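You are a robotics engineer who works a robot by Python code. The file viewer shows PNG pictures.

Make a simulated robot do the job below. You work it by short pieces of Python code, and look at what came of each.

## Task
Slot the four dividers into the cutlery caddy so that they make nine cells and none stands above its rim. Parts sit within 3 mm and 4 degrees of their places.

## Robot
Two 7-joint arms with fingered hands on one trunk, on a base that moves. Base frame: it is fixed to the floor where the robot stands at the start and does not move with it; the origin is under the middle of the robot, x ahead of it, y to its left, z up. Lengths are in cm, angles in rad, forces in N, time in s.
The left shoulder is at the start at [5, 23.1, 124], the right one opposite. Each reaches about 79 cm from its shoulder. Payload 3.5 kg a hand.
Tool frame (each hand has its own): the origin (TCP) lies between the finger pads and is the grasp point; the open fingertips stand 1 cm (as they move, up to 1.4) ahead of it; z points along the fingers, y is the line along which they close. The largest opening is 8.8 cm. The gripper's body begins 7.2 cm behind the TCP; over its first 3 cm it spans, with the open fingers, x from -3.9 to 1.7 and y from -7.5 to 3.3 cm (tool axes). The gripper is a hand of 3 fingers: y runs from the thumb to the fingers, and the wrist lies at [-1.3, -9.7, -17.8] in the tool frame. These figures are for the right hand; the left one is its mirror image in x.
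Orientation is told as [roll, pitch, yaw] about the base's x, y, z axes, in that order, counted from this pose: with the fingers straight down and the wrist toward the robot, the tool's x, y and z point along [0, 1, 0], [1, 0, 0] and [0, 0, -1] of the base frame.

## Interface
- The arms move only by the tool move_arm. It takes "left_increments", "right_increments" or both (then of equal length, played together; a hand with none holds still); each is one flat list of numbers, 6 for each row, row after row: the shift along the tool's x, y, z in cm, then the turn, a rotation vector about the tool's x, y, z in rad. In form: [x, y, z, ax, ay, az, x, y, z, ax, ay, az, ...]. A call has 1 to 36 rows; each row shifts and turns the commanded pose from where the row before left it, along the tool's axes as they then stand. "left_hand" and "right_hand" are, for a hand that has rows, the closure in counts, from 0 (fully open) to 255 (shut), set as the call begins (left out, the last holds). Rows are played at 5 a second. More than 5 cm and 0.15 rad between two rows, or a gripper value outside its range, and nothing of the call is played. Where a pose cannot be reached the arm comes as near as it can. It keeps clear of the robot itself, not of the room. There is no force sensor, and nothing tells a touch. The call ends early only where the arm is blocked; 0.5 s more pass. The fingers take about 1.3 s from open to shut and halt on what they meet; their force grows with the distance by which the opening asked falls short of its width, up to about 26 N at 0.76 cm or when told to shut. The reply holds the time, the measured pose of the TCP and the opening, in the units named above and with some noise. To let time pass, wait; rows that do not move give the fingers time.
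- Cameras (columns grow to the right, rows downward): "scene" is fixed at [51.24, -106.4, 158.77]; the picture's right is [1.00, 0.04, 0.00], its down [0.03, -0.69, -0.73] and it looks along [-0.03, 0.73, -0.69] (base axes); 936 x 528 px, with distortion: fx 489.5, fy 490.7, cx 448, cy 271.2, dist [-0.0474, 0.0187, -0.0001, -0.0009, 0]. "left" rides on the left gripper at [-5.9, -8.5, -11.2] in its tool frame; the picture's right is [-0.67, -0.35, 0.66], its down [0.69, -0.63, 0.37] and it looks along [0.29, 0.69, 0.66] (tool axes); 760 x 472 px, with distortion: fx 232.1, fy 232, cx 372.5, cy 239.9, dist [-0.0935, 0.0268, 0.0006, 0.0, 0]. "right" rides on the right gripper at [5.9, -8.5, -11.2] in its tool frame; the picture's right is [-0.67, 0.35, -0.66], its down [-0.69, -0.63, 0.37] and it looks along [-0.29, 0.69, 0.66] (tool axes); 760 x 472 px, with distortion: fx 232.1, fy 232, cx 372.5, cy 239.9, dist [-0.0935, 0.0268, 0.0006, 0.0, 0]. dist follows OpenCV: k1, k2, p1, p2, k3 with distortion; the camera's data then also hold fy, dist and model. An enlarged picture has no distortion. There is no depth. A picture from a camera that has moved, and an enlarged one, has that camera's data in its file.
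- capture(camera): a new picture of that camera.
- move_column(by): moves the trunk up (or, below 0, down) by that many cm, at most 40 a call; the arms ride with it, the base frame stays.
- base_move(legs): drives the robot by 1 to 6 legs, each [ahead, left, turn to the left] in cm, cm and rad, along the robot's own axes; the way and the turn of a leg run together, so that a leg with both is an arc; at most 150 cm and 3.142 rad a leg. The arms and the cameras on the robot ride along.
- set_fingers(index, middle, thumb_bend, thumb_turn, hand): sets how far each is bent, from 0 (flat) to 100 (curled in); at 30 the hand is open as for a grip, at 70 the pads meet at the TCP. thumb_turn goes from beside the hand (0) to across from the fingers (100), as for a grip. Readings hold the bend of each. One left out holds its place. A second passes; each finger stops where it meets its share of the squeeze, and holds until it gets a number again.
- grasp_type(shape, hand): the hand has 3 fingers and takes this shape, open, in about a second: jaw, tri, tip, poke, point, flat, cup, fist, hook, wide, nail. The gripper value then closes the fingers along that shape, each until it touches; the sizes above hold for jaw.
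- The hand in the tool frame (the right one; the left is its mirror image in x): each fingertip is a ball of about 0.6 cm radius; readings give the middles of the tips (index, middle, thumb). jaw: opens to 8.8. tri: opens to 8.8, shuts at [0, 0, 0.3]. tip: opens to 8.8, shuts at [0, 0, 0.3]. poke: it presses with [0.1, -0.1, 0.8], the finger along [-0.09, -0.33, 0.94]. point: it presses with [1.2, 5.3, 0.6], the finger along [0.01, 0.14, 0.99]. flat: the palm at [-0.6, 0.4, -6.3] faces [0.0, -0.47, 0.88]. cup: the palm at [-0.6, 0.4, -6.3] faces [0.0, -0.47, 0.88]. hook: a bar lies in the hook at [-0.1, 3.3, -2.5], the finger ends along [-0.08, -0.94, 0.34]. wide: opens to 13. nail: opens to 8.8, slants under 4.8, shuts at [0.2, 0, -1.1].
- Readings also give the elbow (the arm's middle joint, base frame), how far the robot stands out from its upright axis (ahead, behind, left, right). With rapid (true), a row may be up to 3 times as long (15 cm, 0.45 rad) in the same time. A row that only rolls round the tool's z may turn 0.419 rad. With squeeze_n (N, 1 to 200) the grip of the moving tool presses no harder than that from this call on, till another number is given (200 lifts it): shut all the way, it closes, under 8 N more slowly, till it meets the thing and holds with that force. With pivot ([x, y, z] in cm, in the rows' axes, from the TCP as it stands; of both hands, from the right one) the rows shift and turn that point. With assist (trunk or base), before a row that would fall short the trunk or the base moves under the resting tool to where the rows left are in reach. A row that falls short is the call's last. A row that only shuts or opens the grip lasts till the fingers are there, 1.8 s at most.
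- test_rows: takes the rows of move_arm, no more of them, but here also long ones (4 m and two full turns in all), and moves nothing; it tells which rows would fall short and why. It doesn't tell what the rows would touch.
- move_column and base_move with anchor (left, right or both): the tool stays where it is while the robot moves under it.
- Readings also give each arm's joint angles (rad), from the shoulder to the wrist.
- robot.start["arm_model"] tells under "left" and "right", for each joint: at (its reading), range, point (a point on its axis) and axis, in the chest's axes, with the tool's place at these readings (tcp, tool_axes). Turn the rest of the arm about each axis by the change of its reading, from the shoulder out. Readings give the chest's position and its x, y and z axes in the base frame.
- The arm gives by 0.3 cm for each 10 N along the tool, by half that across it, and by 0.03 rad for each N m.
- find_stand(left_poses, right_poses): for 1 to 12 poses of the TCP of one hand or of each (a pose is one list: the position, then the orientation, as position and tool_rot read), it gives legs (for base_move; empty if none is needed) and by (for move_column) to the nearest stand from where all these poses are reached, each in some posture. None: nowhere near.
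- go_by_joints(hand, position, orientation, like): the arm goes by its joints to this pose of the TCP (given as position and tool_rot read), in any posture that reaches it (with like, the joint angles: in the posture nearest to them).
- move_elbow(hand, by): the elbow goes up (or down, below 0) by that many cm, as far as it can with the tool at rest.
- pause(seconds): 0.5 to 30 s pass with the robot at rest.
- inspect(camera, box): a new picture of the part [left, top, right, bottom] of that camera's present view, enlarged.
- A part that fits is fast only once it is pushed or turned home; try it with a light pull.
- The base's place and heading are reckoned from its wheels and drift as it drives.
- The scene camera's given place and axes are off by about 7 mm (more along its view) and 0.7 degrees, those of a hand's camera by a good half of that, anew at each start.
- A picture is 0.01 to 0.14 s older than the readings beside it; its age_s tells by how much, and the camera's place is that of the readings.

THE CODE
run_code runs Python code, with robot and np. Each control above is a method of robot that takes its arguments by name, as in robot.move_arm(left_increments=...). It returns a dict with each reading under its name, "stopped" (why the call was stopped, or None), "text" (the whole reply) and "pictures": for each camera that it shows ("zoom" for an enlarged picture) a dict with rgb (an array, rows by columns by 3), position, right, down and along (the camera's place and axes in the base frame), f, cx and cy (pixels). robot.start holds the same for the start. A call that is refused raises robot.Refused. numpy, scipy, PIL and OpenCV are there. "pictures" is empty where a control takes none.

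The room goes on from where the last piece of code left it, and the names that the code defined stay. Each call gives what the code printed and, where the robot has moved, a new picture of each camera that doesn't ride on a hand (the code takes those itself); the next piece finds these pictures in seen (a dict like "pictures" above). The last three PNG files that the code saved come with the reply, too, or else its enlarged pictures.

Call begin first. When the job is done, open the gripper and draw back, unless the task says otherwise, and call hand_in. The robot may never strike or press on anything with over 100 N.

Request:
begin()

```text
The code runs in /workdir/runs/start0.
time_s: 0.0
left_position: [39.94, -7.32, 119.83]
left_tool_rot: [0.0, 0.0, 0.001]
left_finger_gap: 8.74
left_shape: jaw
left_bend: [30.0, 30.0, 30.0, 97.0]
left_fingertips: [[-0.43, 4.93, 0.22], [0.94, 4.98, 0.28], [0.02, -5.08, 0.11]]
left_joint angles: [2.267, 0.574, -1.485, 1.82, 2.073, -1.716, 2.271]
left_elbow: [29.29, 22.29, 142.09]
right_position: [33.11, -39.98, 105.52]
right_tool_rot: [0.001, 0.001, 0.0]
right_finger_gap: 8.75
right_shape: jaw
right_bend: [30.0, 30.0, 30.0, 97.0]
right_fingertips: [[0.56, 4.91, 0.19], [-0.89, 5.02, 0.32], [-0.02, -4.97, 0.1]]
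right_joint angles: [0.182, 2.562, -0.663, 2.423, 0.745, -0.12, 1.651]
right_elbow: [4.6, -42.06, 145.29]
trunk travel left (down, up): [-28.7, 16.7]
robot x, y, heading: [0.02, 0.01, -0.002]
stands out: [46.3, 23.0, 30.2, 49.5]
chest position: [-0.45, -0.17, 121.06]
chest axes: [[0.997, 0.0001, -0.0773], [0.0, 1.0, 0.0015], [0.0773, -0.0015, 0.997]]
at 0 s; pictures: scene
```

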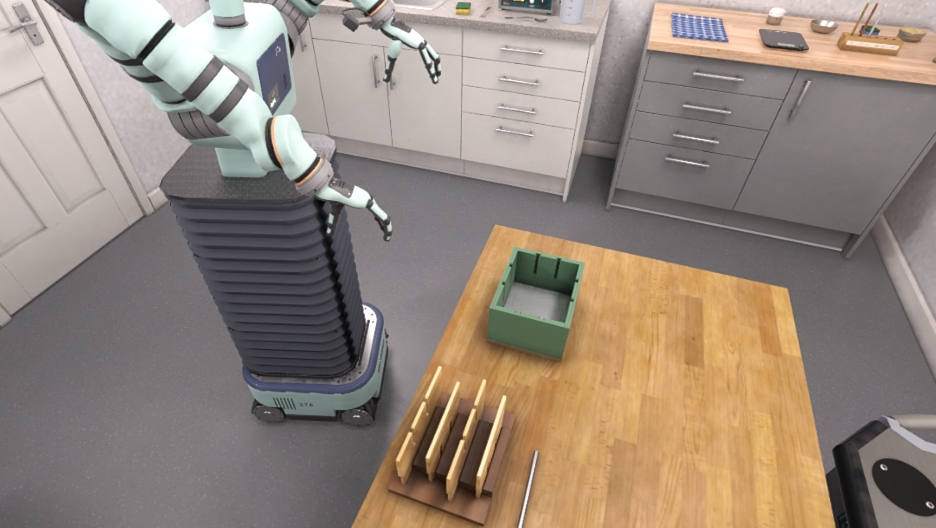

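```python
import numpy as np, cv2
from PIL import Image
print(robot.start.keys())
print(robot.start['pictures'].keys())
for k,v in robot.start['pictures']['scene'].items():
    if k!='rgb': print(k,v)
r=robot.inspect(camera='scene',box=[460,230,620,380]); Image.fromarray(r['pictures']['zoom']['rgb']).save('a.png')
print({k:v for k,v in r['pictures']['zoom'].items() if k!='rgb'}, r['pictures']['zoom']['rgb'].shape)
r=robot.inspect(camera='scene',box=[370,350,560,528]); Image.fromarray(r['pictures']['zoom']['rgb']).save('b.png')
r=robot.capture(camera='right'); Image.fromarray(r['pictures']['right']['rgb']).save('c.png')
print(r['text'])
print(robot.start['arm_model'])
```

```text
dict_keys(['stopped', 'text', 'time_s', 'left_position', 'left_tool_rot', 'left_finger_gap', 'left_shape', 'left_bend', 'left_fingertips', 'left_joint angles', 'left_elbow', 'right_position', 'right_tool_rot', 'right_finger_gap', 'right_shape', 'right_bend', 'right_fingertips', 'right_joint angles', 'right_elbow', 'trunk travel left (down, up)', 'robot x, y, heading', 'stands out', 'chest position', 'chest axes', 'pictures', 'arm_model'])
dict_keys(['scene', 'right', 'left'])
position [  51.24 -106.4   158.77]
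right [0.999 0.045 0.   ]
down [ 0.0309 -0.6861 -0.7268]
along [-0.0327  0.7261 -0.6868]
f 489.5
cx 448.0
cy 271.2
fy 490.7
dist [-0.0474  0.0187 -0.0001 -0.0009  0.    ]
model radial
age_s 0.115
{'position': array([  51.24, -106.4 ,  158.77]), 'right': array([0.999, 0.045, 0.   ]), 'down': array([ 0.0309, -0.6861, -0.7268]), 'along': array([-0.0327,  0.7261, -0.6868]), 'f': 1706.4, 'cx': 144.5, 'cy': 144.1, 'age_s': 0.115} (526, 936, 3)
taken
{'left': {'at': [2.26683, 0.57352, -1.48528, 1.82038, 2.07293, -1.71583, 2.27085], 'range': [[-1.15192, 2.96706], [-0.40143, 2.56563], [-2.56563, 2.56563], [0.03491, 2.51327], [-2.86234, 2.86234], [-2.86234, 2.86234], [-3.00197, 3.00197]], 'point': [[3.78, 17.48, 0.08], [5.3, 23.26, 3.2], [11.97, 23.95, 9.26], [27.96, 22.71, 23.24], [29.81, 13.3, 23.08], [29.12, -5.66, 18.84], [32.77, -5.67, 14.72]], 'axis': [[0.0004, -0.9558, -0.2941], [-0.6424, -0.2256, 0.7324], [-0.7378, -0.0765, -0.6707], [0.6578, 0.1418, -0.7397], [0.0352, 0.9753, 0.2182], [-0.8276, 0.5574, -0.0657], [-0.6626, 0.0018, 0.749]], 'slides': [False, False, False, False, False, False, False], 'tcp': [40.18, -6.97, 1.87], 'tool_axes': [[-0.0003, 1.0, -0.0026], [0.9969, 0.0005, 0.0784], [0.0784, -0.0026, -0.9969]]}, 'right': {'at': [0.18204, 2.56232, -0.66375, 2.42234, 0.74508, -0.12008, 1.65108], 'range': [[-1.15192, 2.96706], [-0.40143, 2.56563], [-2.56563, 2.56563], [0.03491, 2.51327], [-2.86234, 2.86234], [-2.86234, 2.86234], [-3.00197, 3.00197]], 'point': [[3.78, -17.12, 0.13], [4.14, -23.85, 0.17], [3.08, -28.81, 7.65], [3.1, -41.75, 24.54], [10.74, -42.88, 18.85], [23.48, -40.89, 4.3], [27.12, -40.9, 0.18]], 'axis': [[-0.0006, -0.9549, 0.2969], [-0.9832, -0.0536, -0.1745], [-0.1169, -0.5493, 0.8274], [0.4952, 0.6899, 0.528], [0.6551, 0.1025, -0.7485], [0.9779,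 0.0697, 0.1972], [0.6626, -0.0011, -0.749]], 'slides': [False, False, False, False, False, False, False], 'tcp': [34.53, -39.65, -12.67], 'tool_axes': [[0.0001, 1.0, -0.0014], [0.9969, 0.0, 0.0784], [0.0784, -0.0014, -0.9969]]}}
at 0 s; pictures: a.png, b.png, c.png
```

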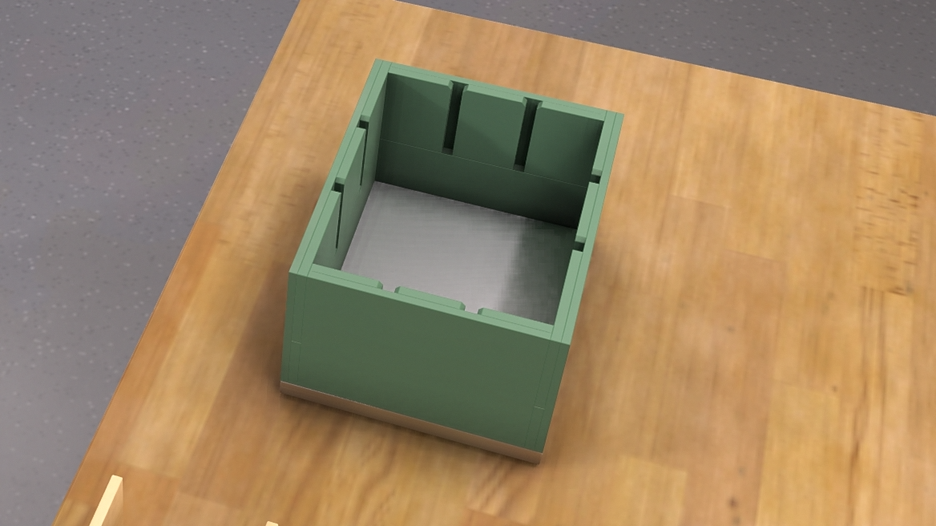

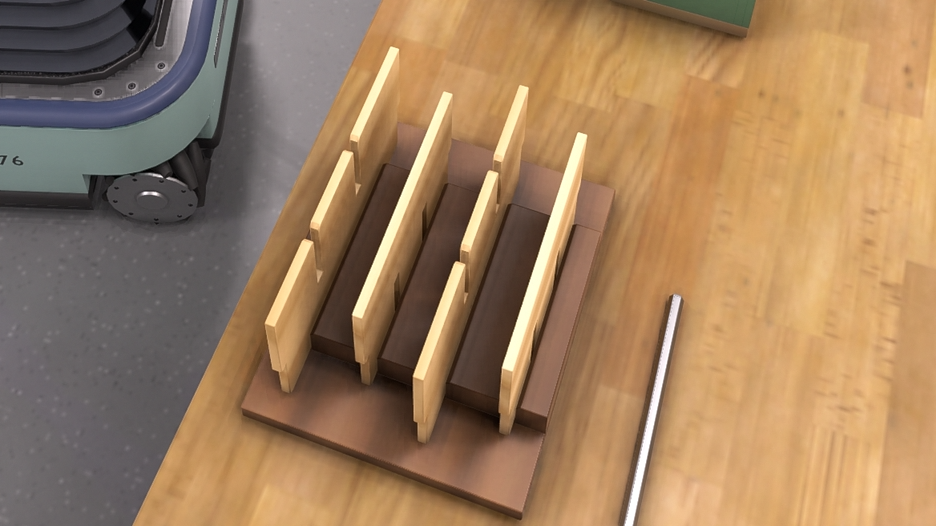

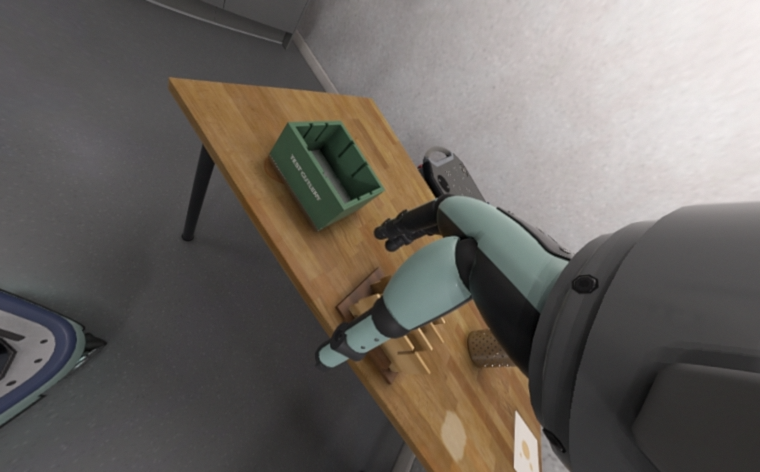

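```python
from scipy.spatial.transform import Rotation as Rot
import pickle
R0=np.array([[0,1,0],[1,0,0],[0,0,-1]],float).T
def Rm(rpy): return Rot.from_euler('xyz',rpy).as_matrix()@R0
def rpy_of(R): return Rot.from_matrix(R@R0.T).as_euler('xyz')
def K_of(p):
    return np.array([[p['f'],0,p['cx']],[0,p.get('fy',p['f']),p['cy']],[0,0,1.]])
def D_of(p): return np.array(p.get('dist',[0,0,0,0,0]),float)
def Rc(p):
    M=np.array([p['right'],p['down'],p['along']],float)
    u,s,vt=np.linalg.svd(M); return u@vt
def ray(p,uv):
    n=cv2.undistortPointsIter(np.array(uv,float).reshape(-1,1,2),K_of(p),D_of(p),None,None,(3,50,1e-9)).reshape(2)
    d=Rc(p).T@np.array([n[0],n[1],1.]); return np.array(p['position'],float),d/np.linalg.norm(d)
def proj(p,X):
    X=np.atleast_2d(np.array(X,float)); Xc=(X-np.array(p['position']))@Rc(p).T
    uv,_=cv2.projectPoints(Xc,np.zeros(3),np.zeros(3),K_of(p),D_of(p)); return uv.reshape(-1,2)
def onz(p,uv,z):
    o,d=ray(p,uv); return o+d*(z-o[2])/d[2]
def tri(obs):
    A=np.zeros((3,3));b=np.zeros(3);rs=[]
    for p,uv in obs:
        o,d=ray(p,uv);M=np.eye(3)-np.outer(d,d);A+=M;b+=M@o;rs.append((o,M))
    X=np.linalg.solve(A,b); return X,[round(float(np.linalg.norm(M@(X-o))),2) for o,M in rs]
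P={}
def zoom(cam,box,name):
    r=robot.inspect(camera=cam,box=box);p=r['pictures']['zoom'];P[name]=p;Image.fromarray(p['rgb']).save(name+'.png');return p
def cap(cam,name,save=True):
    r=robot.capture(camera=cam);p=r['pictures'][cam];P[name]=p
    if save: Image.fromarray(p['rgb']).save(name+'.png')
    return p
np.set_printoptions(precision=3,suppress=True,linewidth=150)
p=zoom('right',[250,100,410,240],'r0c');print({k:v for k,v in p.items() if k!='rgb'})
p=zoom('scene',[470,238,600,368],'s0c');print({k:v for k,v in p.items() if k!='rgb'})
p=cap('left','l0')
```

```text
{'position': array([ 24.74, -34.25, 116.65]), 'right': array([ 0.348, -0.671,  0.654]), 'down': array([-0.63 , -0.684, -0.366]), 'along': array([ 0.694, -0.285, -0.661]), 'f': 740.4, 'cx': 524.6, 'cy': 472.2, 'age_s': 0.121}
{'position': array([  51.24, -106.4 ,  158.77]), 'right': array([0.999, 0.045, 0.   ]), 'down': array([ 0.031, -0.686, -0.727]), 'along': array([-0.033,  0.726, -0.687]), 'f': 1971.1, 'cx': 115.5, 'cy': 134.0, 'age_s': 0.115}
at 0 s; pictures: r0c.png, s0c.png, l0.png
```

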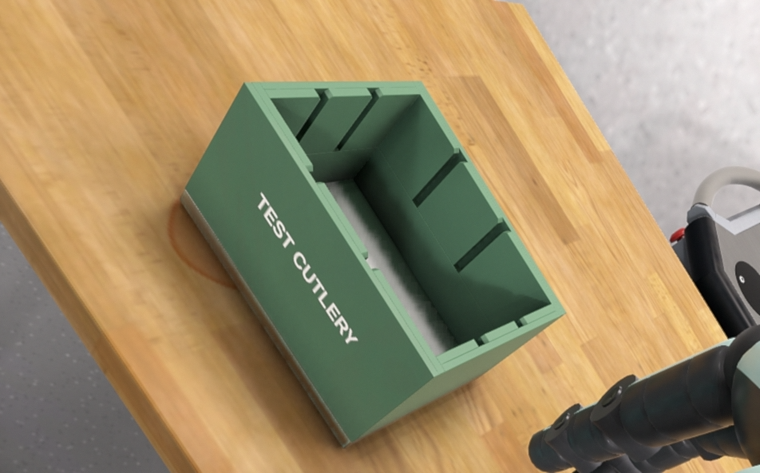

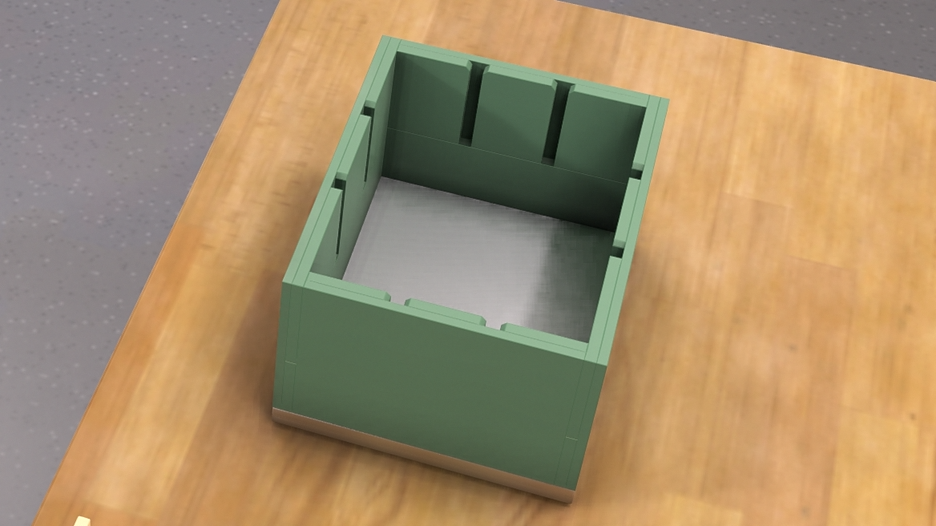

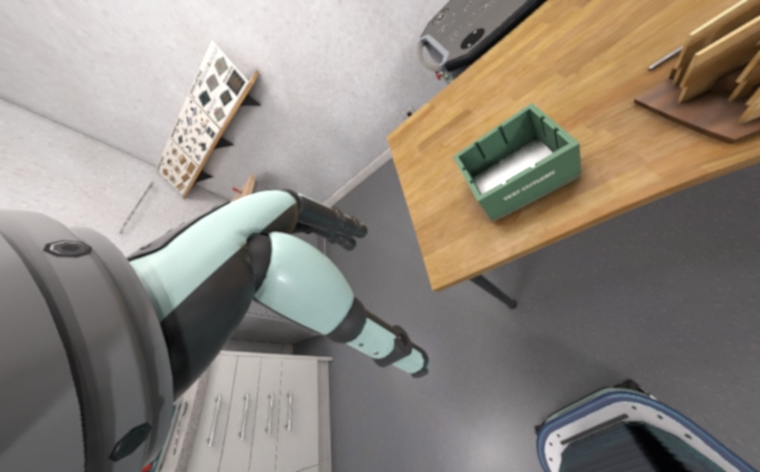

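```python
p=zoom('left',[440,90,600,235],'l0c')
p=zoom('left',[620,0,760,150],'l0r')
p=zoom('scene',[380,358,530,528],'s0r')
s=P['s0c'];r=P['r0c']
for n,a,b in [('NL(x-,y+)',(383,36),(245,83)),('FL(x+,y+)',(669,99),(422,82)),('FR',(607,365),(565,313)),('NR',(283,281),(436,376)),('NRbot',(273,420),(344,449))]:
    print(n,tri([(s,a),(r,b)]))
```

```text
NL(x-,y+) (array([ 62.679, -20.406,  86.027]), [0.23, 0.23])
FL(x+,y+) (array([ 78.026, -25.129,  86.038]), [0.16, 0.16])
FR (array([ 72.165, -44.136,  85.875]), [0.21, 0.21])
NR (array([ 56.786, -39.498,  86.089]), [0.31, 0.31])
NRbot (array([ 56.876, -39.503,  74.938]), [0.24, 0.24])
at 0 s; pictures: l0c.png, l0r.png, s0r.png
```

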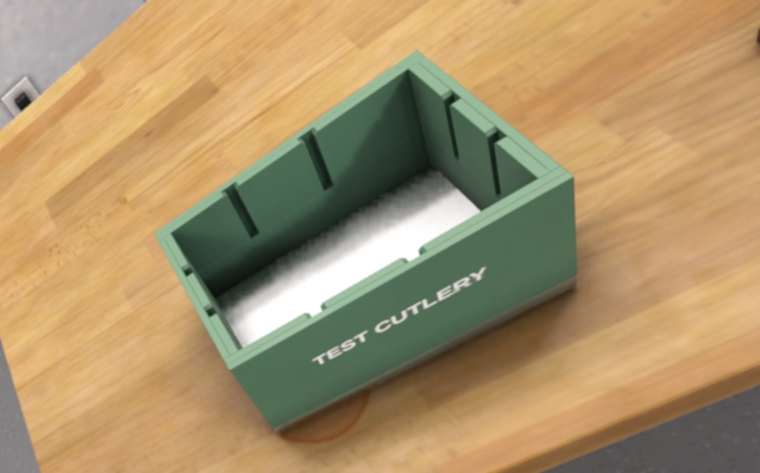

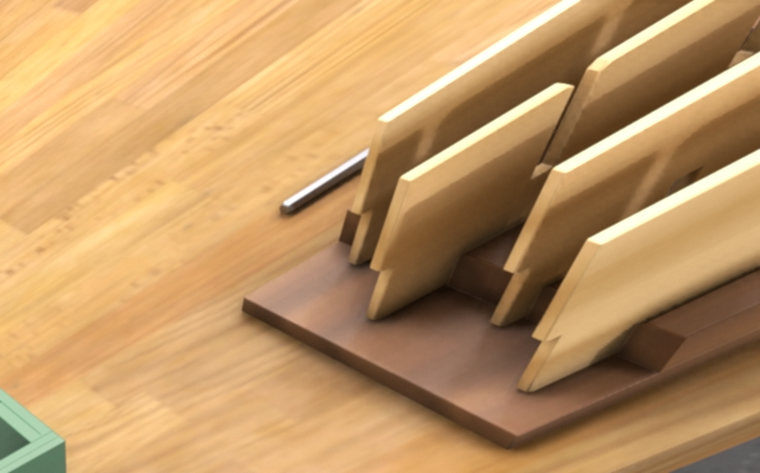

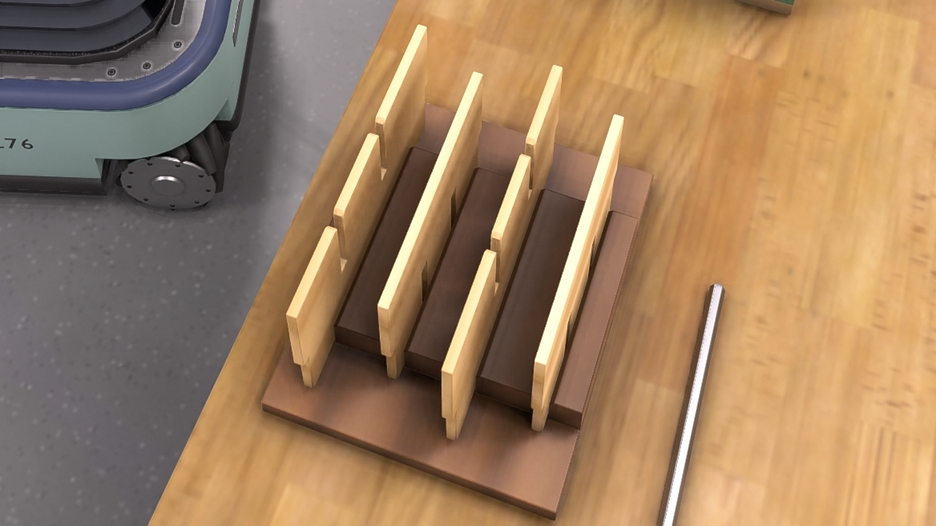

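```python
s=P['s0r'];l=P['l0r']
for n,a,b in [('D1 top +y',(421,26),(593,241)),('D2 top',(476,73),(558,170)),('D3 top',(556,66),(405,179)),('D4 top',(618,116),(383,120)),('rack FL top',(654,175),(244,299))]:
    print(n,tri([(s,a),(l,b)]))
for z in [83,84,85,86]:
  print(z)
  for n,a,b in [('D1',(421,26),(292,317)),('D2',(476,73),(383,307)),('D3',(556,66),(447,373)),('D4',(618,116),(540,364))]:
    A=onz(s,a,z);B=onz(s,b,z);print(n,A,B,np.linalg.norm(A-B),np.degrees(np.arctan2(*(A-B)[[1,0]]))-90,(A+B)/2)
p=cap('scene','s0',False)
for uv in [(496,225),(786,289),(353,527),(832,527)]: print(onz(p,uv,75))
```

```text
D1 top +y (array([ 47.534, -54.318,  85.912]), [0.12, 0.12])
D2 top (array([ 50.907, -57.462,  85.977]), [0.14, 0.14])
D3 top (array([ 55.5  , -56.772,  85.979]), [0.14, 0.14])
D4 top (array([ 58.92 , -59.952,  86.008]), [0.12, 0.12])
rack FL top (array([ 61.932, -57.69 ,  75.986]), [0.03, 0.03])
83
D1 [ 47.271 -52.276  83.   ] [ 41.564 -70.978  83.   ] 19.553203583512406 -16.96888888116915 [ 44.417 -61.627  83.   ]
D2 [ 50.75  -55.516  83.   ] [ 46.291 -70.222  83.   ] 15.366955469431655 -16.866350884122113 [ 48.521 -62.869  83.   ]
D3 [ 55.533 -54.806  83.   ] [ 49.817 -73.553  83.   ] 19.599281928700773 -16.95624158663273 [ 52.675 -64.18   83.   ]
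D4 [ 59.117 -58.089  83.   ] [ 54.557 -72.877  83.   ] 15.475136539755963 -17.13850758582332 [ 56.837 -65.483  83.   ]
84
D1 [ 47.323 -52.991  84.   ] [ 41.692 -71.446  84.   ] 19.29514361804438 -16.96888888116915 [ 44.507 -62.218  84.   ]
D2 [ 50.756 -56.187  84.   ] [ 46.357 -70.699  84.   ] 15.164144918165578 -16.866350884122113 [ 48.556 -63.443  84.   ]
D3 [ 55.476 -55.487  84.   ] [ 49.836 -73.987  84.   ] 19.34061382881031 -16.956241586632714 [ 52.656 -64.737  84.   ]
D4 [ 59.013 -58.727  84.   ] [ 54.513 -73.32   84.   ] 15.270898232513561 -17.138507585823305 [ 56.763 -66.023  84.   ]
85
D1 [ 47.375 -53.705  85.   ] [ 41.819 -71.913  85.   ] 19.037083652576346 -16.96888888116915 [ 44.597 -62.809  85.   ]
D2 [ 50.763 -56.859  85.   ] [ 46.422 -71.177  85.   ] 14.961334366899486 -16.866350884122085 [ 48.592 -64.018  85.   ]
D3 [ 55.419 -56.168  85.   ] [ 49.854 -74.42   85.   ] 19.081945728919834 -16.956241586632714 [ 52.637 -65.294  85.   ]
D4 [ 58.909 -59.364  85.   ] [ 54.469 -73.762  85.   ] 15.066659925271177 -17.13850758582332 [ 56.689 -66.563  85.   ]
86
D1 [ 47.428 -54.419  86.   ] [ 41.947 -72.381  86.   ] 18.779023687108328 -16.968888881169136 [ 44.687 -63.4    86.   ]
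D2 [ 50.769 -57.53   86.   ] [ 46.487 -71.654  86.   ] 14.758523815633383 -16.8663508841221 [ 48.628 -64.592  86.   ]
D3 [ 55.363 -56.849  86.   ] [ 49.873 -74.854  86.   ] 18.823277629029352 -16.956241586632714 [ 52.618 -65.851  86.   ]
D4 [ 58.805 -60.002  86.   ] [ 54.425 -74.205  86.   ] 14.862421618028803 -17.138507585823277 [ 56.615 -67.103  86.   ]
[59.702  1.332 75.   ]
[130.223 -20.443  75.   ]
[ 34.613 -78.634  75.   ]
[112.853 -75.776  75.   ]
at 0 s; pictures: none, as the robot has not moved
```

```python
AM=robot.start['arm_model']
def fk(hand,q):
    m=AM[hand];T=np.eye(4);pts=[]
    for i in range(7):
        a=np.array(m['axis'][i]);a=a/np.linalg.norm(a);p=np.array(m['point'][i])
        pts.append((T@np.r_[p,1])[:3])
        Ri=Rot.from_rotvec(a*(q[i]-m['at'][i])).as_matrix();Ti=np.eye(4);Ti[:3,:3]=Ri;Ti[:3,3]=p-Ri@p
        T=T@Ti
    return (T@np.r_[m['tcp'],1])[:3],T[:3,:3]@np.array(m['tool_axes']).T,np.array(pts)
from scipy.optimize import least_squares
Cp=np.array(robot.start['chest position']);Ca=np.array(robot.start['chest axes']).T
def ik(hand,pos,R,q0,dz=0,w=0.3):
    rg=np.array(AM[hand]['range']);mid=rg.mean(1);hw=(rg[:,1]-rg[:,0])/2
    pc=Ca.T@(np.array(pos)-Cp-[0,0,dz]);Rr=Ca.T@R
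    def f(q):
        p,Rq,_=fk(hand,q);return np.r_[(p-pc),30*Rot.from_matrix(Rq@Rr.T).as_rotvec(),w*((q-mid)/hw)**3]
    s=least_squares(f,np.clip(q0,rg[:,0]+.01,rg[:,1]-.01),bounds=(rg[:,0],rg[:,1]))
    return s.x,np.linalg.norm(s.fun[:6]),Ca@fk(hand,s.x)[2][3]+Cp+[0,0,dz]
q0=np.array(AM['right']['at'])
for su,sv in [(18,-8),(22,-12)]:
  print('stand',su,sv);q=q0
  for n,(u,v,z,y) in dict(D1up=(61.2,-47.6,98,0),D1=(61.2,-47.6,84.5,0),D4=(73.7,-47.6,84.5,0),D4up=(73.7,-47.6,98,0),Cup=(74,-11.2,98,0),C=(74,-11.2,84.5,0),Cup45=(74,-11.2,98,.8),Cup90=(74,-11.2,98,1.57),C90=(74,-11.2,84.5,1.57)).items():
    q,e,el=ik('right',[u-su,v-sv,z],Rm([0,0,y]),q);print(n,q,round(e,2),el)
print(robot.find_stand(right_poses=[[44.7,-63.4,84.5,0,0,-.297],[56.6,-67.1,84.5,0,0,-.297],[67.4,-32.3,84.5,0,0,-.297],[67.4,-32.3,84.5,0,0,1.274],[67.4,-32.3,98,0,0,1.274]])['text'])
```

```text
stand 18 -8
D1up [-0.797  2.252  0.346  2.012  1.041 -0.407  1.423] 0.01 [ 13.567 -48.283 135.1  ]
D1 [-1.152  2.566  0.277  1.901 -0.2   -0.425  2.822] 3.92 [ 21.753 -43.653 132.636]
D4 [-1.152  2.566  0.443  1.679  0.251 -0.187  2.269] 10.13 [ 22.011 -43.294 132.812]
D4up [-1.152  2.566  0.639  1.471  1.898 -0.29   0.656] 0.71 [ 22.255 -42.875 133.101]
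Cup [-1.152  2.566  1.166  2.04   1.23  -0.81   1.807] 17.53 [ 22.515 -41.899 134.218]
C [-1.152  2.566  0.939  2.093  0.893 -0.647  2.013] 24.4 [ 22.478 -42.281 133.687]
Cup45 [-1.152  2.566  1.108  1.943  1.579 -0.347  0.584] 15.69 [ 22.516 -41.99  134.076]
Cup90 [-1.152  2.566  1.097  1.839  2.777 -0.541 -1.081] 18.11 [ 22.516 -42.007 134.051]
C90 [-1.152  2.566  0.904  1.943  2.862 -0.328 -1.377] 24.82 [ 22.462 -42.346 133.611]
stand 22 -12
D1up [ 0.045  1.501 -0.126  2.291  1.264 -1.231  1.232] 0.0 [  6.591 -54.008 118.298]
D1 [ 0.025  1.188 -0.39   2.087  0.834 -1.074  1.122] 0.0 [  5.6   -51.543 108.479]
D4 [ 0.513  1.084 -0.675  1.653  0.996 -1.013  0.97 ] 0.0 [ 16.439 -48.54  108.23 ]
D4up [ 0.789  1.385 -0.791  1.856  1.337 -1.151  1.095] 0.0 [ 17.311 -51.264 118.642]
Cup [ 1.399  0.508 -1.262  1.654  1.293 -1.746  1.993] 0.0 [ 34.836 -28.183 117.029]
C [ 0.948  0.288 -1.046  1.436  0.771 -1.623  1.706] 0.0 [ 28.956 -25.893 103.176]
Cup45 [ 1.227  0.603 -1.05   1.627  1.376 -1.273  0.797] 0.0 [ 32.993 -32.48  113.616]
Cup90 [ 1.144  0.411 -0.728  1.274  1.896 -1.594 -0.252] 0.0 [ 32.738 -28.175 110.093]
C90 [ 0.983  0.276 -0.757  1.023  1.719 -1.377 -0.597] 0.0 [ 30.005 -25.604 104.587]
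legs: [[15.0, -7.5, 0.0]]
by: -10.0
at 0 s; pictures: scene
```

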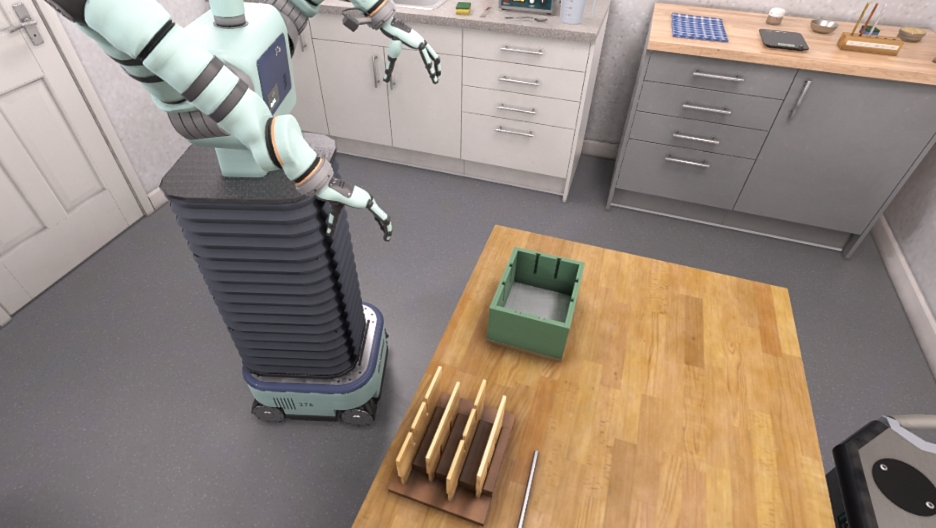

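```python
p=P['s0']
for uv,z in [((380,400),12),((386,325),12),((335,140),100),((318,200),100)]: print(onz(p,uv,z))
r=robot.base_move(legs=[[0,0,-0.297],[22,-10,0]]);print(r['text'])
```

```text
[ 23.87  -16.329  12.   ]
[21.381 17.106 12.   ]
[ 18.629   1.23  100.   ]
[ 20.547 -24.054 100.   ]
time_s: 3.4
left_position: [55.16, -33.88, 119.66]
left_tool_rot: [0.002, 0.001, -0.277]
left_finger_gap: 8.74
left_shape: jaw
left_bend: [30.0, 30.0, 30.0, 97.0]
left_fingertips: [[-0.43, 4.93, 0.22], [0.94, 4.98, 0.28], [0.02, -5.08, 0.11]]
left_joint angles: [2.267, 0.574, -1.485, 1.822, 2.075, -1.716, 2.271]
left_elbow: [53.28, -2.24, 142.08]
right_position: [39.83, -63.48, 105.53]
right_tool_rot: [0.003, 0.001, -0.278]
right_finger_gap: 8.76
right_shape: jaw
right_bend: [30.0, 30.0, 30.0, 97.0]
right_fingertips: [[0.56, 4.91, 0.19], [-0.89, 5.02, 0.32], [-0.02, -4.97, 0.1]]
right_joint angles: [0.182, 2.566, -0.665, 2.423, 0.745, -0.115, 1.651]
right_elbow: [11.51, -57.2, 145.33]
trunk travel left (down, up): [-28.7, 16.7]
robot x, y, heading: [18.66, -15.93, -0.276]
stands out: [46.4, 25.0, 30.1, 49.5]
chest position: [18.42, -16.02, 121.16]
chest axes: [[0.9587, -0.2734, -0.0783], [0.2744, 0.9616, 0.002], [0.0748, -0.0234, 0.9969]]
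at 3 s; pictures: scene
```

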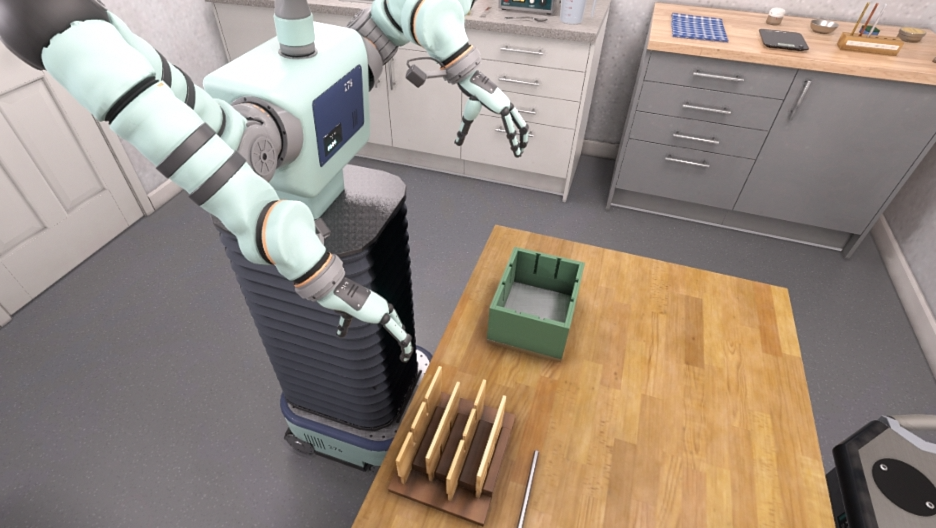

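```python
TH=-0.297
Rt=Rot.from_euler('z',TH).as_matrix()
def W(u,v,z): return Rt@np.array([u,v,z],float)
def T(X): return np.array(X)@Rt
S={'r':r}
def upd(r):
    if 'right_position' in r: S['r']=r
    return r
def pose(h='right'):
    r=S['r'];return np.array(r[h+'_position']),Rm(r[h+'_tool_rot'])
def rows_to(p0,Ra,p1,Rb,step=3.0,astep=0.12):
    rv=Rot.from_matrix(Ra.T@Rb).as_rotvec();d=np.array(p1)-p0
    n=int(max(1,np.ceil(np.linalg.norm(d)/step),np.ceil(np.linalg.norm(rv)/astep)))
    rows=[];Rk=Ra.copy()
    for i in range(n):
        rows.append(list(Rk.T@d/n)+list(rv/n));Rk=Rk@Rot.from_rotvec(rv/n).as_matrix()
    return rows
def flat(rows): return [float(x) for r_ in rows for x in r_]
def show(h='right'):
    r=S['r'];p,R=pose(h);e=np.array(r[h+'_tool_rot'])
    print(h,'t',r['time_s'],'uvz',T(p),'rpy(table)',rpy_of(Rt.T@R),'gap',r[h+'_finger_gap'],'stop',r['stopped'],'q',r[h+'_joint angles'],'chestz',r['chest position'][2])
def goto(h,p1,Rb,step=3.0,astep=0.12,hand=None,quiet=False,**kw):
    p0,Ra=pose(h);rows=rows_to(p0,Ra,p1,Rb,step,astep)
    for i in range(0,len(rows),36):
        a={h+'_increments':flat(rows[i:i+36])}
        if hand is not None:a[h+'_hand']=hand
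        r=upd(robot.move_arm(**a,**kw))
        if r['stopped']: print(r['text']);break
    if not quiet: show(h)
    return r
def RT(roll=0,pitch=0,yaw=0): return Rt@Rm([roll,pitch,yaw])
p0,Ra=pose('left');print(T(p0))
rows=rows_to(p0,Ra,W(62,20,115),RT())
print(robot.test_rows(left_increments=flat(rows))['text'])
```

```text
[ 62.66  -16.254 119.66 ]
every row is in reach
left fingertips at the last pose, as now bent (base frame): [[69.7, -0.7, 115.0], [70.2, 0.6, 114.8], [60.4, 2.7, 115.1]]
at 3 s; pictures: scene
```

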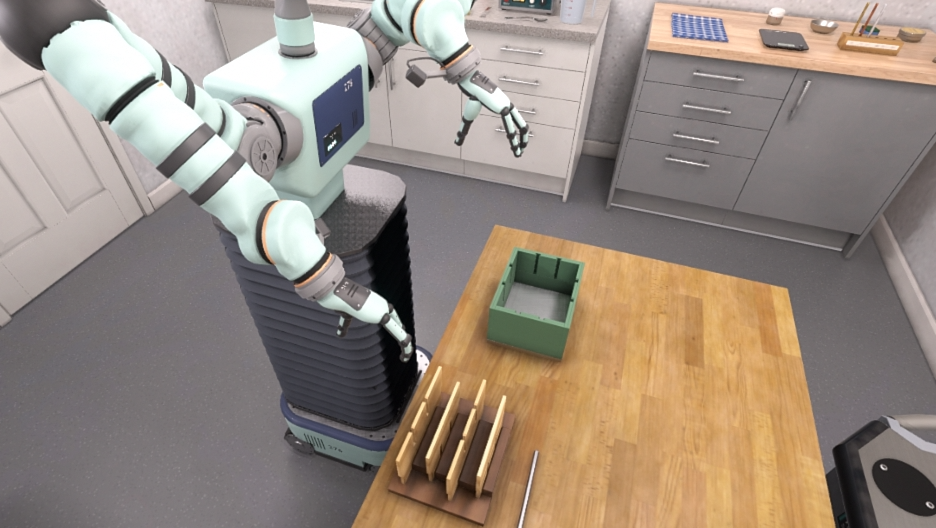

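```python
goto('left',W(62,20,115),RT(),step=4)
r=upd(robot.go_by_joints(hand='right',position=list(W(61,-47.6,106)),orientation=[0,0,TH],like=[0.1,1.5,-0.2,2.29,1.26,-1.23,1.23]));print(r['text'])
p=cap('right','r1')
```

```text
left t 5.9 uvz [ 62.113  20.181 114.93 ] rpy(table) [-0.001  0.     0.007] gap 8.74 stop None q [1.794, 1.817, -1.426, 2.365, 1.819, -1.36, 1.407] chestz 121.05
time_s: 8.8
left_position: [65.29, 1.12, 114.93]
left_tool_rot: [-0.001, 0.0, -0.299]
left_finger_gap: 8.74
left_shape: jaw
left_bend: [30.0, 30.0, 30.0, 97.0]
left_fingertips: [[-0.43, 4.93, 0.22], [0.94, 4.98, 0.28], [0.02, -5.08, 0.11]]
left_joint angles: [1.787, 1.817, -1.429, 2.363, 1.812, -1.347, 1.395]
left_elbow: [43.11, 30.97, 132.8]
right_position: [44.4, -63.26, 105.97]
right_tool_rot: [-0.001, -0.001, -0.298]
right_finger_gap: 8.78
right_shape: jaw
right_bend: [30.0, 30.0, 30.0, 97.0]
right_fingertips: [[0.56, 4.91, 0.19], [-0.89, 5.02, 0.32], [-0.02, -4.97, 0.1]]
right_joint angles: [-0.023, 1.262, 0.384, 2.302, 1.674, -1.747, 1.14]
right_elbow: [8.92, -68.05, 112.59]
trunk travel left (down, up): [-28.7, 16.7]
robot x, y, heading: [18.65, -15.92, -0.276]
stands out: [46.4, 25.0, 58.8, 60.5]
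chest position: [18.26, -15.68, 121.16]
chest axes: [[0.9588, -0.2736, -0.0768], [0.2745, 0.9616, 0.0003], [0.0737, -0.0213, 0.997]]
at 9 s; pictures: scene, r1.png
```

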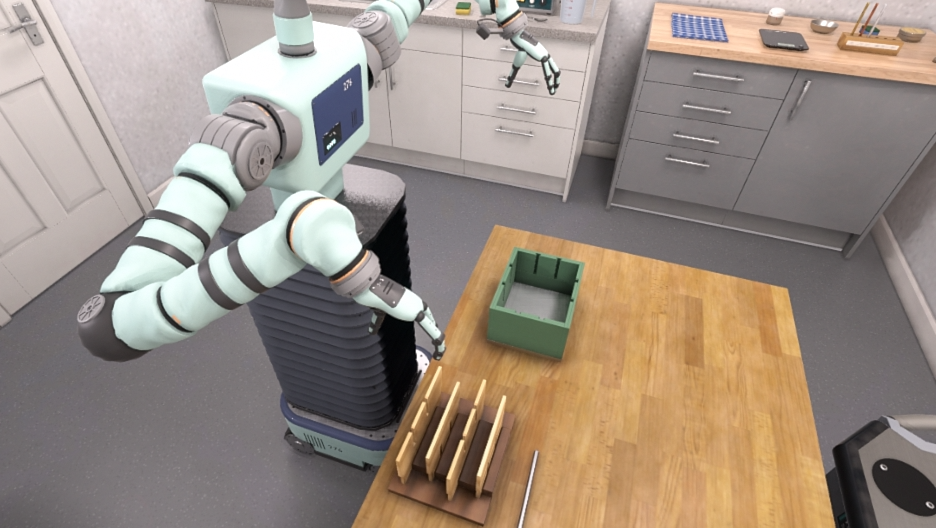

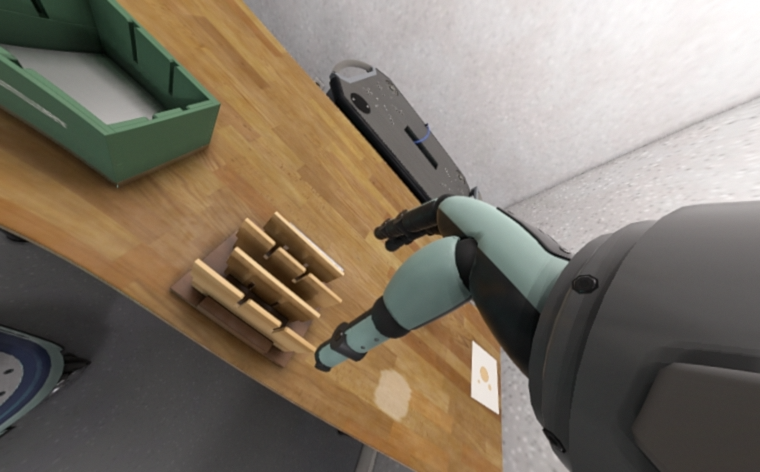

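```python
import time
t0=time.time()
CAMT={'right':(np.array([5.9,-8.5,-11.2]),np.array([[-0.67,0.35,-0.66],[-0.69,-0.63,0.37],[-0.29,0.69,0.66]])),
      'left':(np.array([-5.9,-8.5,-11.2]),np.array([[-0.67,-0.35,0.66],[0.69,-0.63,0.37],[0.29,0.69,0.66]]))}
def zoom_at(cam,pts,name,margin=15,save=True,full=None):
    p=full if full is not None else cap(cam,'_tmp',False)
    uv=proj(p,pts);H_,W_=p['rgb'].shape[:2]
    b=[max(0,uv[:,0].min()-margin),max(0,uv[:,1].min()-margin),min(W_,uv[:,0].max()+margin),min(H_,uv[:,1].max()+margin)]
    r=robot.inspect(camera=cam,box=[int(x) for x in b]);z=r['pictures']['zoom'];P[name]=z
    if save: Image.fromarray(z['rgb']).save(name+'.png')
    return z
cad=[W(74+a,-11.2+b,z) for a in(-8,8) for b in(-10,10) for z in(75,86)]
rack=[W(u,-47.6+b,z) for u in(59,76) for b in(-10,10) for z in(76,86)]
V=[]
def view(name,h='right',pts=None):
    upd(robot.pause(seconds=0.5))
    f=cap(h,name+'f',False);z=zoom_at(h,pts,name,full=f)
    V.append(dict(name=name,h=h,full=f,zoom=z,pose=pose(h)))
view('v0',pts=rack)
goto('right',W(70,-47.6,98),RT());view('v1',pts=rack)
goto('right',W(70,-30,104),RT());view('v2',pts=cad)
goto('right',W(74,-14,102),RT());view('v3',pts=cad)
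print(time.time()-t0)
for v in V:
    p,R=v['pose'];f=v['full'];print(R.T@(f['position']-p),(Rc(f)@R).round(4).tolist())
```

```text
right t 10.8 uvz [ 70.188 -47.855  98.07 ] rpy(table) [ 0.     0.    -0.001] gap 8.78 stop None q [0.265, 1.047, 0.01, 1.979, 1.358, -1.627, 0.935] chestz 121.13
right t 13.3 uvz [ 69.658 -29.893 103.95 ] rpy(table) [0.    0.004 0.003] gap 8.78 stop None q [0.78, 0.925, -0.457, 2.192, 1.499, -2.131, 1.705] chestz 121.16
right t 15.5 uvz [ 74.149 -13.815 102.26 ] rpy(table) [-0.005  0.004  0.002] gap 8.78 stop None q [1.084, 0.496, -0.763, 1.829, 1.321, -2.204, 1.883] chestz 121.16
15.215758085250854
[  5.714  -8.39  -11.244] [[-0.6693, 0.3462, -0.6574], [-0.6854, -0.6291, 0.3666], [-0.2867, 0.696, 0.6584]]
[  5.732  -8.403 -11.248] [[-0.6696, 0.3481, -0.656], [-0.6857, -0.6291, 0.3661], [-0.2853, 0.695, 0.66]]
[  5.857  -8.411 -11.246] [[-0.6697, 0.3481, -0.656], [-0.6857, -0.629, 0.3662], [-0.2851, 0.6951, 0.66]]
[  5.877  -8.221 -11.265] [[-0.6722, 0.3464, -0.6544], [-0.6833, -0.6306, 0.3681], [-0.2852, 0.6945, 0.6605]]
at 16 s; pictures: scene, v1.png, v2.png, v3.png
```

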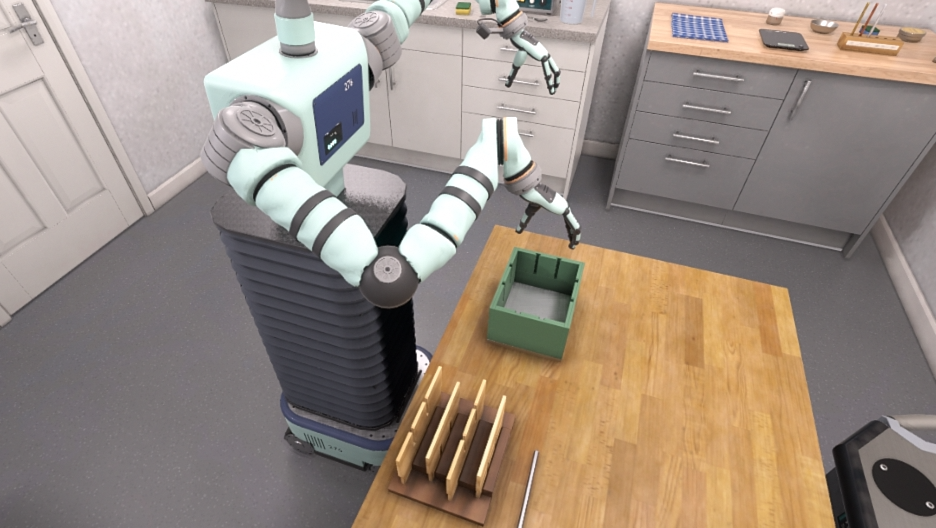

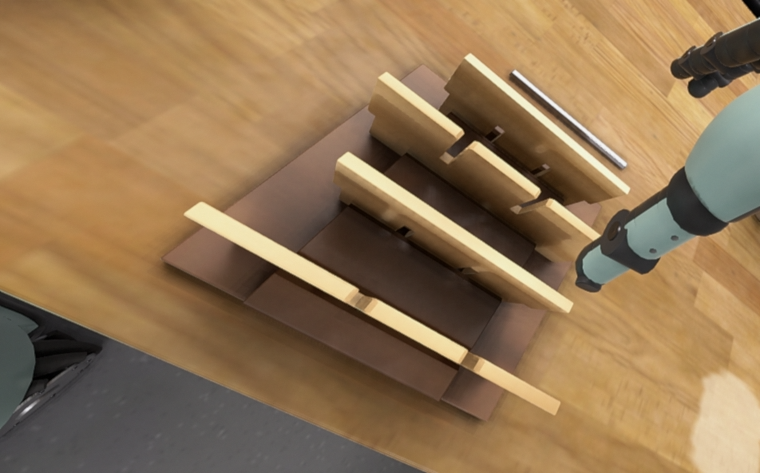

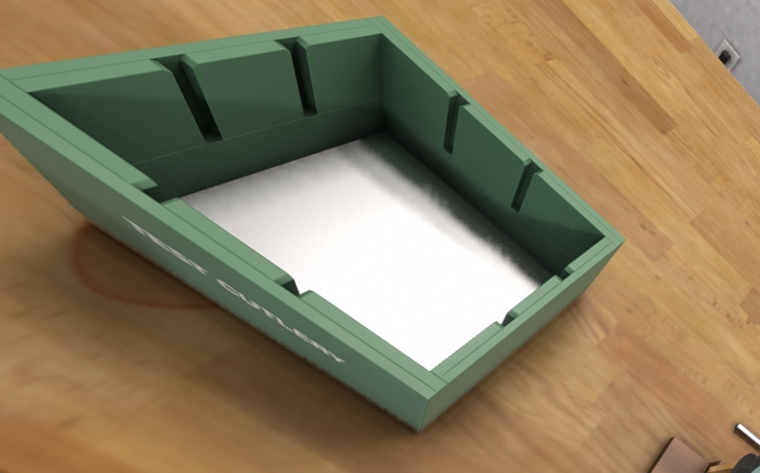

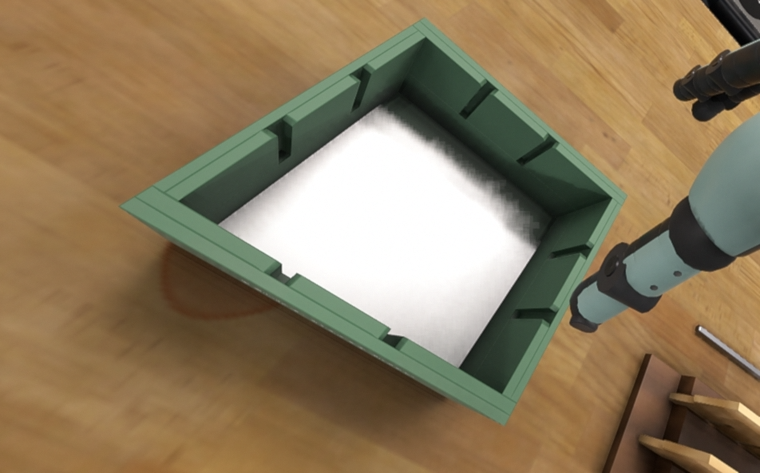

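```python
for i in range(5):
    r=upd(robot.pause(seconds=0.5));f=cap('right','_t',False);p,R=pose()
    print(T(p),r['right_tool_rot'],T(f['position']),R.T@(f['position']-p),r['chest position'],r['right_joint angles'])
view('v3b',pts=cad)
goto('right',W(74,-11,102),RT(yaw=0.8));view('v4',pts=cad)
goto('right',W(74,-11,102),RT(yaw=1.571));view('v5',pts=cad)
goto('right',W(78,-6,96),RT(yaw=1.571));view('v6',pts=cad)
for v in V:
    p,R=v['pose'];f=v['full'];print(R.T@(f['position']-p),(Rc(f)@R).round(4).tolist())
```

```text
[ 74.031 -13.872 102.06 ] [-0.003, 0.004, -0.293] [ 65.832  -7.994 113.34 ] [  5.877  -8.221 -11.265] [18.51, -15.54, 121.13] [1.082, 0.494, -0.764, 1.831, 1.316, -2.199, 1.88]
[ 74.031 -13.872 102.07 ] [-0.003, 0.004, -0.293] [ 65.832  -7.994 113.34 ] [  5.877  -8.221 -11.255] [18.51, -15.54, 121.13] [1.082, 0.494, -0.764, 1.831, 1.316, -2.199, 1.88]
[ 74.031 -13.872 102.06 ] [-0.003, 0.004, -0.293] [ 65.832  -7.994 113.34 ] [  5.877  -8.221 -11.265] [18.51, -15.54, 121.13] [1.082, 0.494, -0.764, 1.831, 1.316, -2.199, 1.88]
[ 74.031 -13.872 102.07 ] [-0.003, 0.004, -0.293] [ 65.832  -7.994 113.34 ] [  5.877  -8.221 -11.255] [18.51, -15.54, 121.13] [1.082, 0.494, -0.764, 1.831, 1.316, -2.199, 1.88]
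[ 74.031 -13.872 102.07 ] [-0.003, 0.004, -0.293] [ 65.832  -7.994 113.34 ] [  5.877  -8.221 -11.255] [18.51, -15.54, 121.13] [1.082, 0.494, -0.764, 1.831, 1.316, -2.199, 1.88]
right t 21.1 uvz [ 74.13  -11.018 101.97 ] rpy(table) [-0.003 -0.009  0.795] gap 8.78 stop None q [1.026, 0.524, -0.654, 1.745, 1.408, -1.682, 0.801] chestz 121.16
right t 24.2 uvz [ 74.038 -11.025 102.15 ] rpy(table) [0.004 0.001 1.568] gap 8.78 stop None q [1.105, 0.463, -0.578, 1.412, 1.95, -1.792, -0.098] chestz 121.16
right t 25.8 uvz [77.964 -6.153 95.96 ] rpy(table) [ 0.001 -0.002  1.573] gap 8.78 stop None q [1.157, 0.248, -0.585, 1.016, 1.777, -1.642, -0.384] chestz 121.32
[  5.714  -8.39  -11.244] [[-0.6693, 0.3462, -0.6574], [-0.6854, -0.6291, 0.3666], [-0.2867, 0.696, 0.6584]]
[  5.732  -8.403 -11.248] [[-0.6696, 0.3481, -0.656], [-0.6857, -0.6291, 0.3661], [-0.2853, 0.695, 0.66]]
[  5.857  -8.411 -11.246] [[-0.6697, 0.3481, -0.656], [-0.6857, -0.629, 0.3662], [-0.2851, 0.6951, 0.66]]
[  5.877  -8.221 -11.265] [[-0.6722, 0.3464, -0.6544], [-0.6833, -0.6306, 0.3681], [-0.2852, 0.6945, 0.6605]]
[  5.877  -8.221 -11.255] [[-0.6725, 0.3461, -0.6542], [-0.683, -0.6308, 0.3683], [-0.2852, 0.6945, 0.6606]]
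[  5.787  -8.344 -11.283] [[-0.6697, 0.3484, -0.6559], [-0.6853, -0.6303, 0.3648], [-0.2863, 0.6938, 0.6609]]
[  5.854  -8.579 -11.158] [[-0.6689, 0.3499, -0.6558], [-0.6871, -0.6278, 0.3659], [-0.2837, 0.6953, 0.6603]]
[  5.764  -8.664 -11.089] [[-0.6701, 0.347, -0.6562], [-0.6853, -0.629, 0.3671], [-0.2854, 0.6957, 0.6592]]
at 26 s; pictures: scene, v4.png, v5.png, v6.png
```

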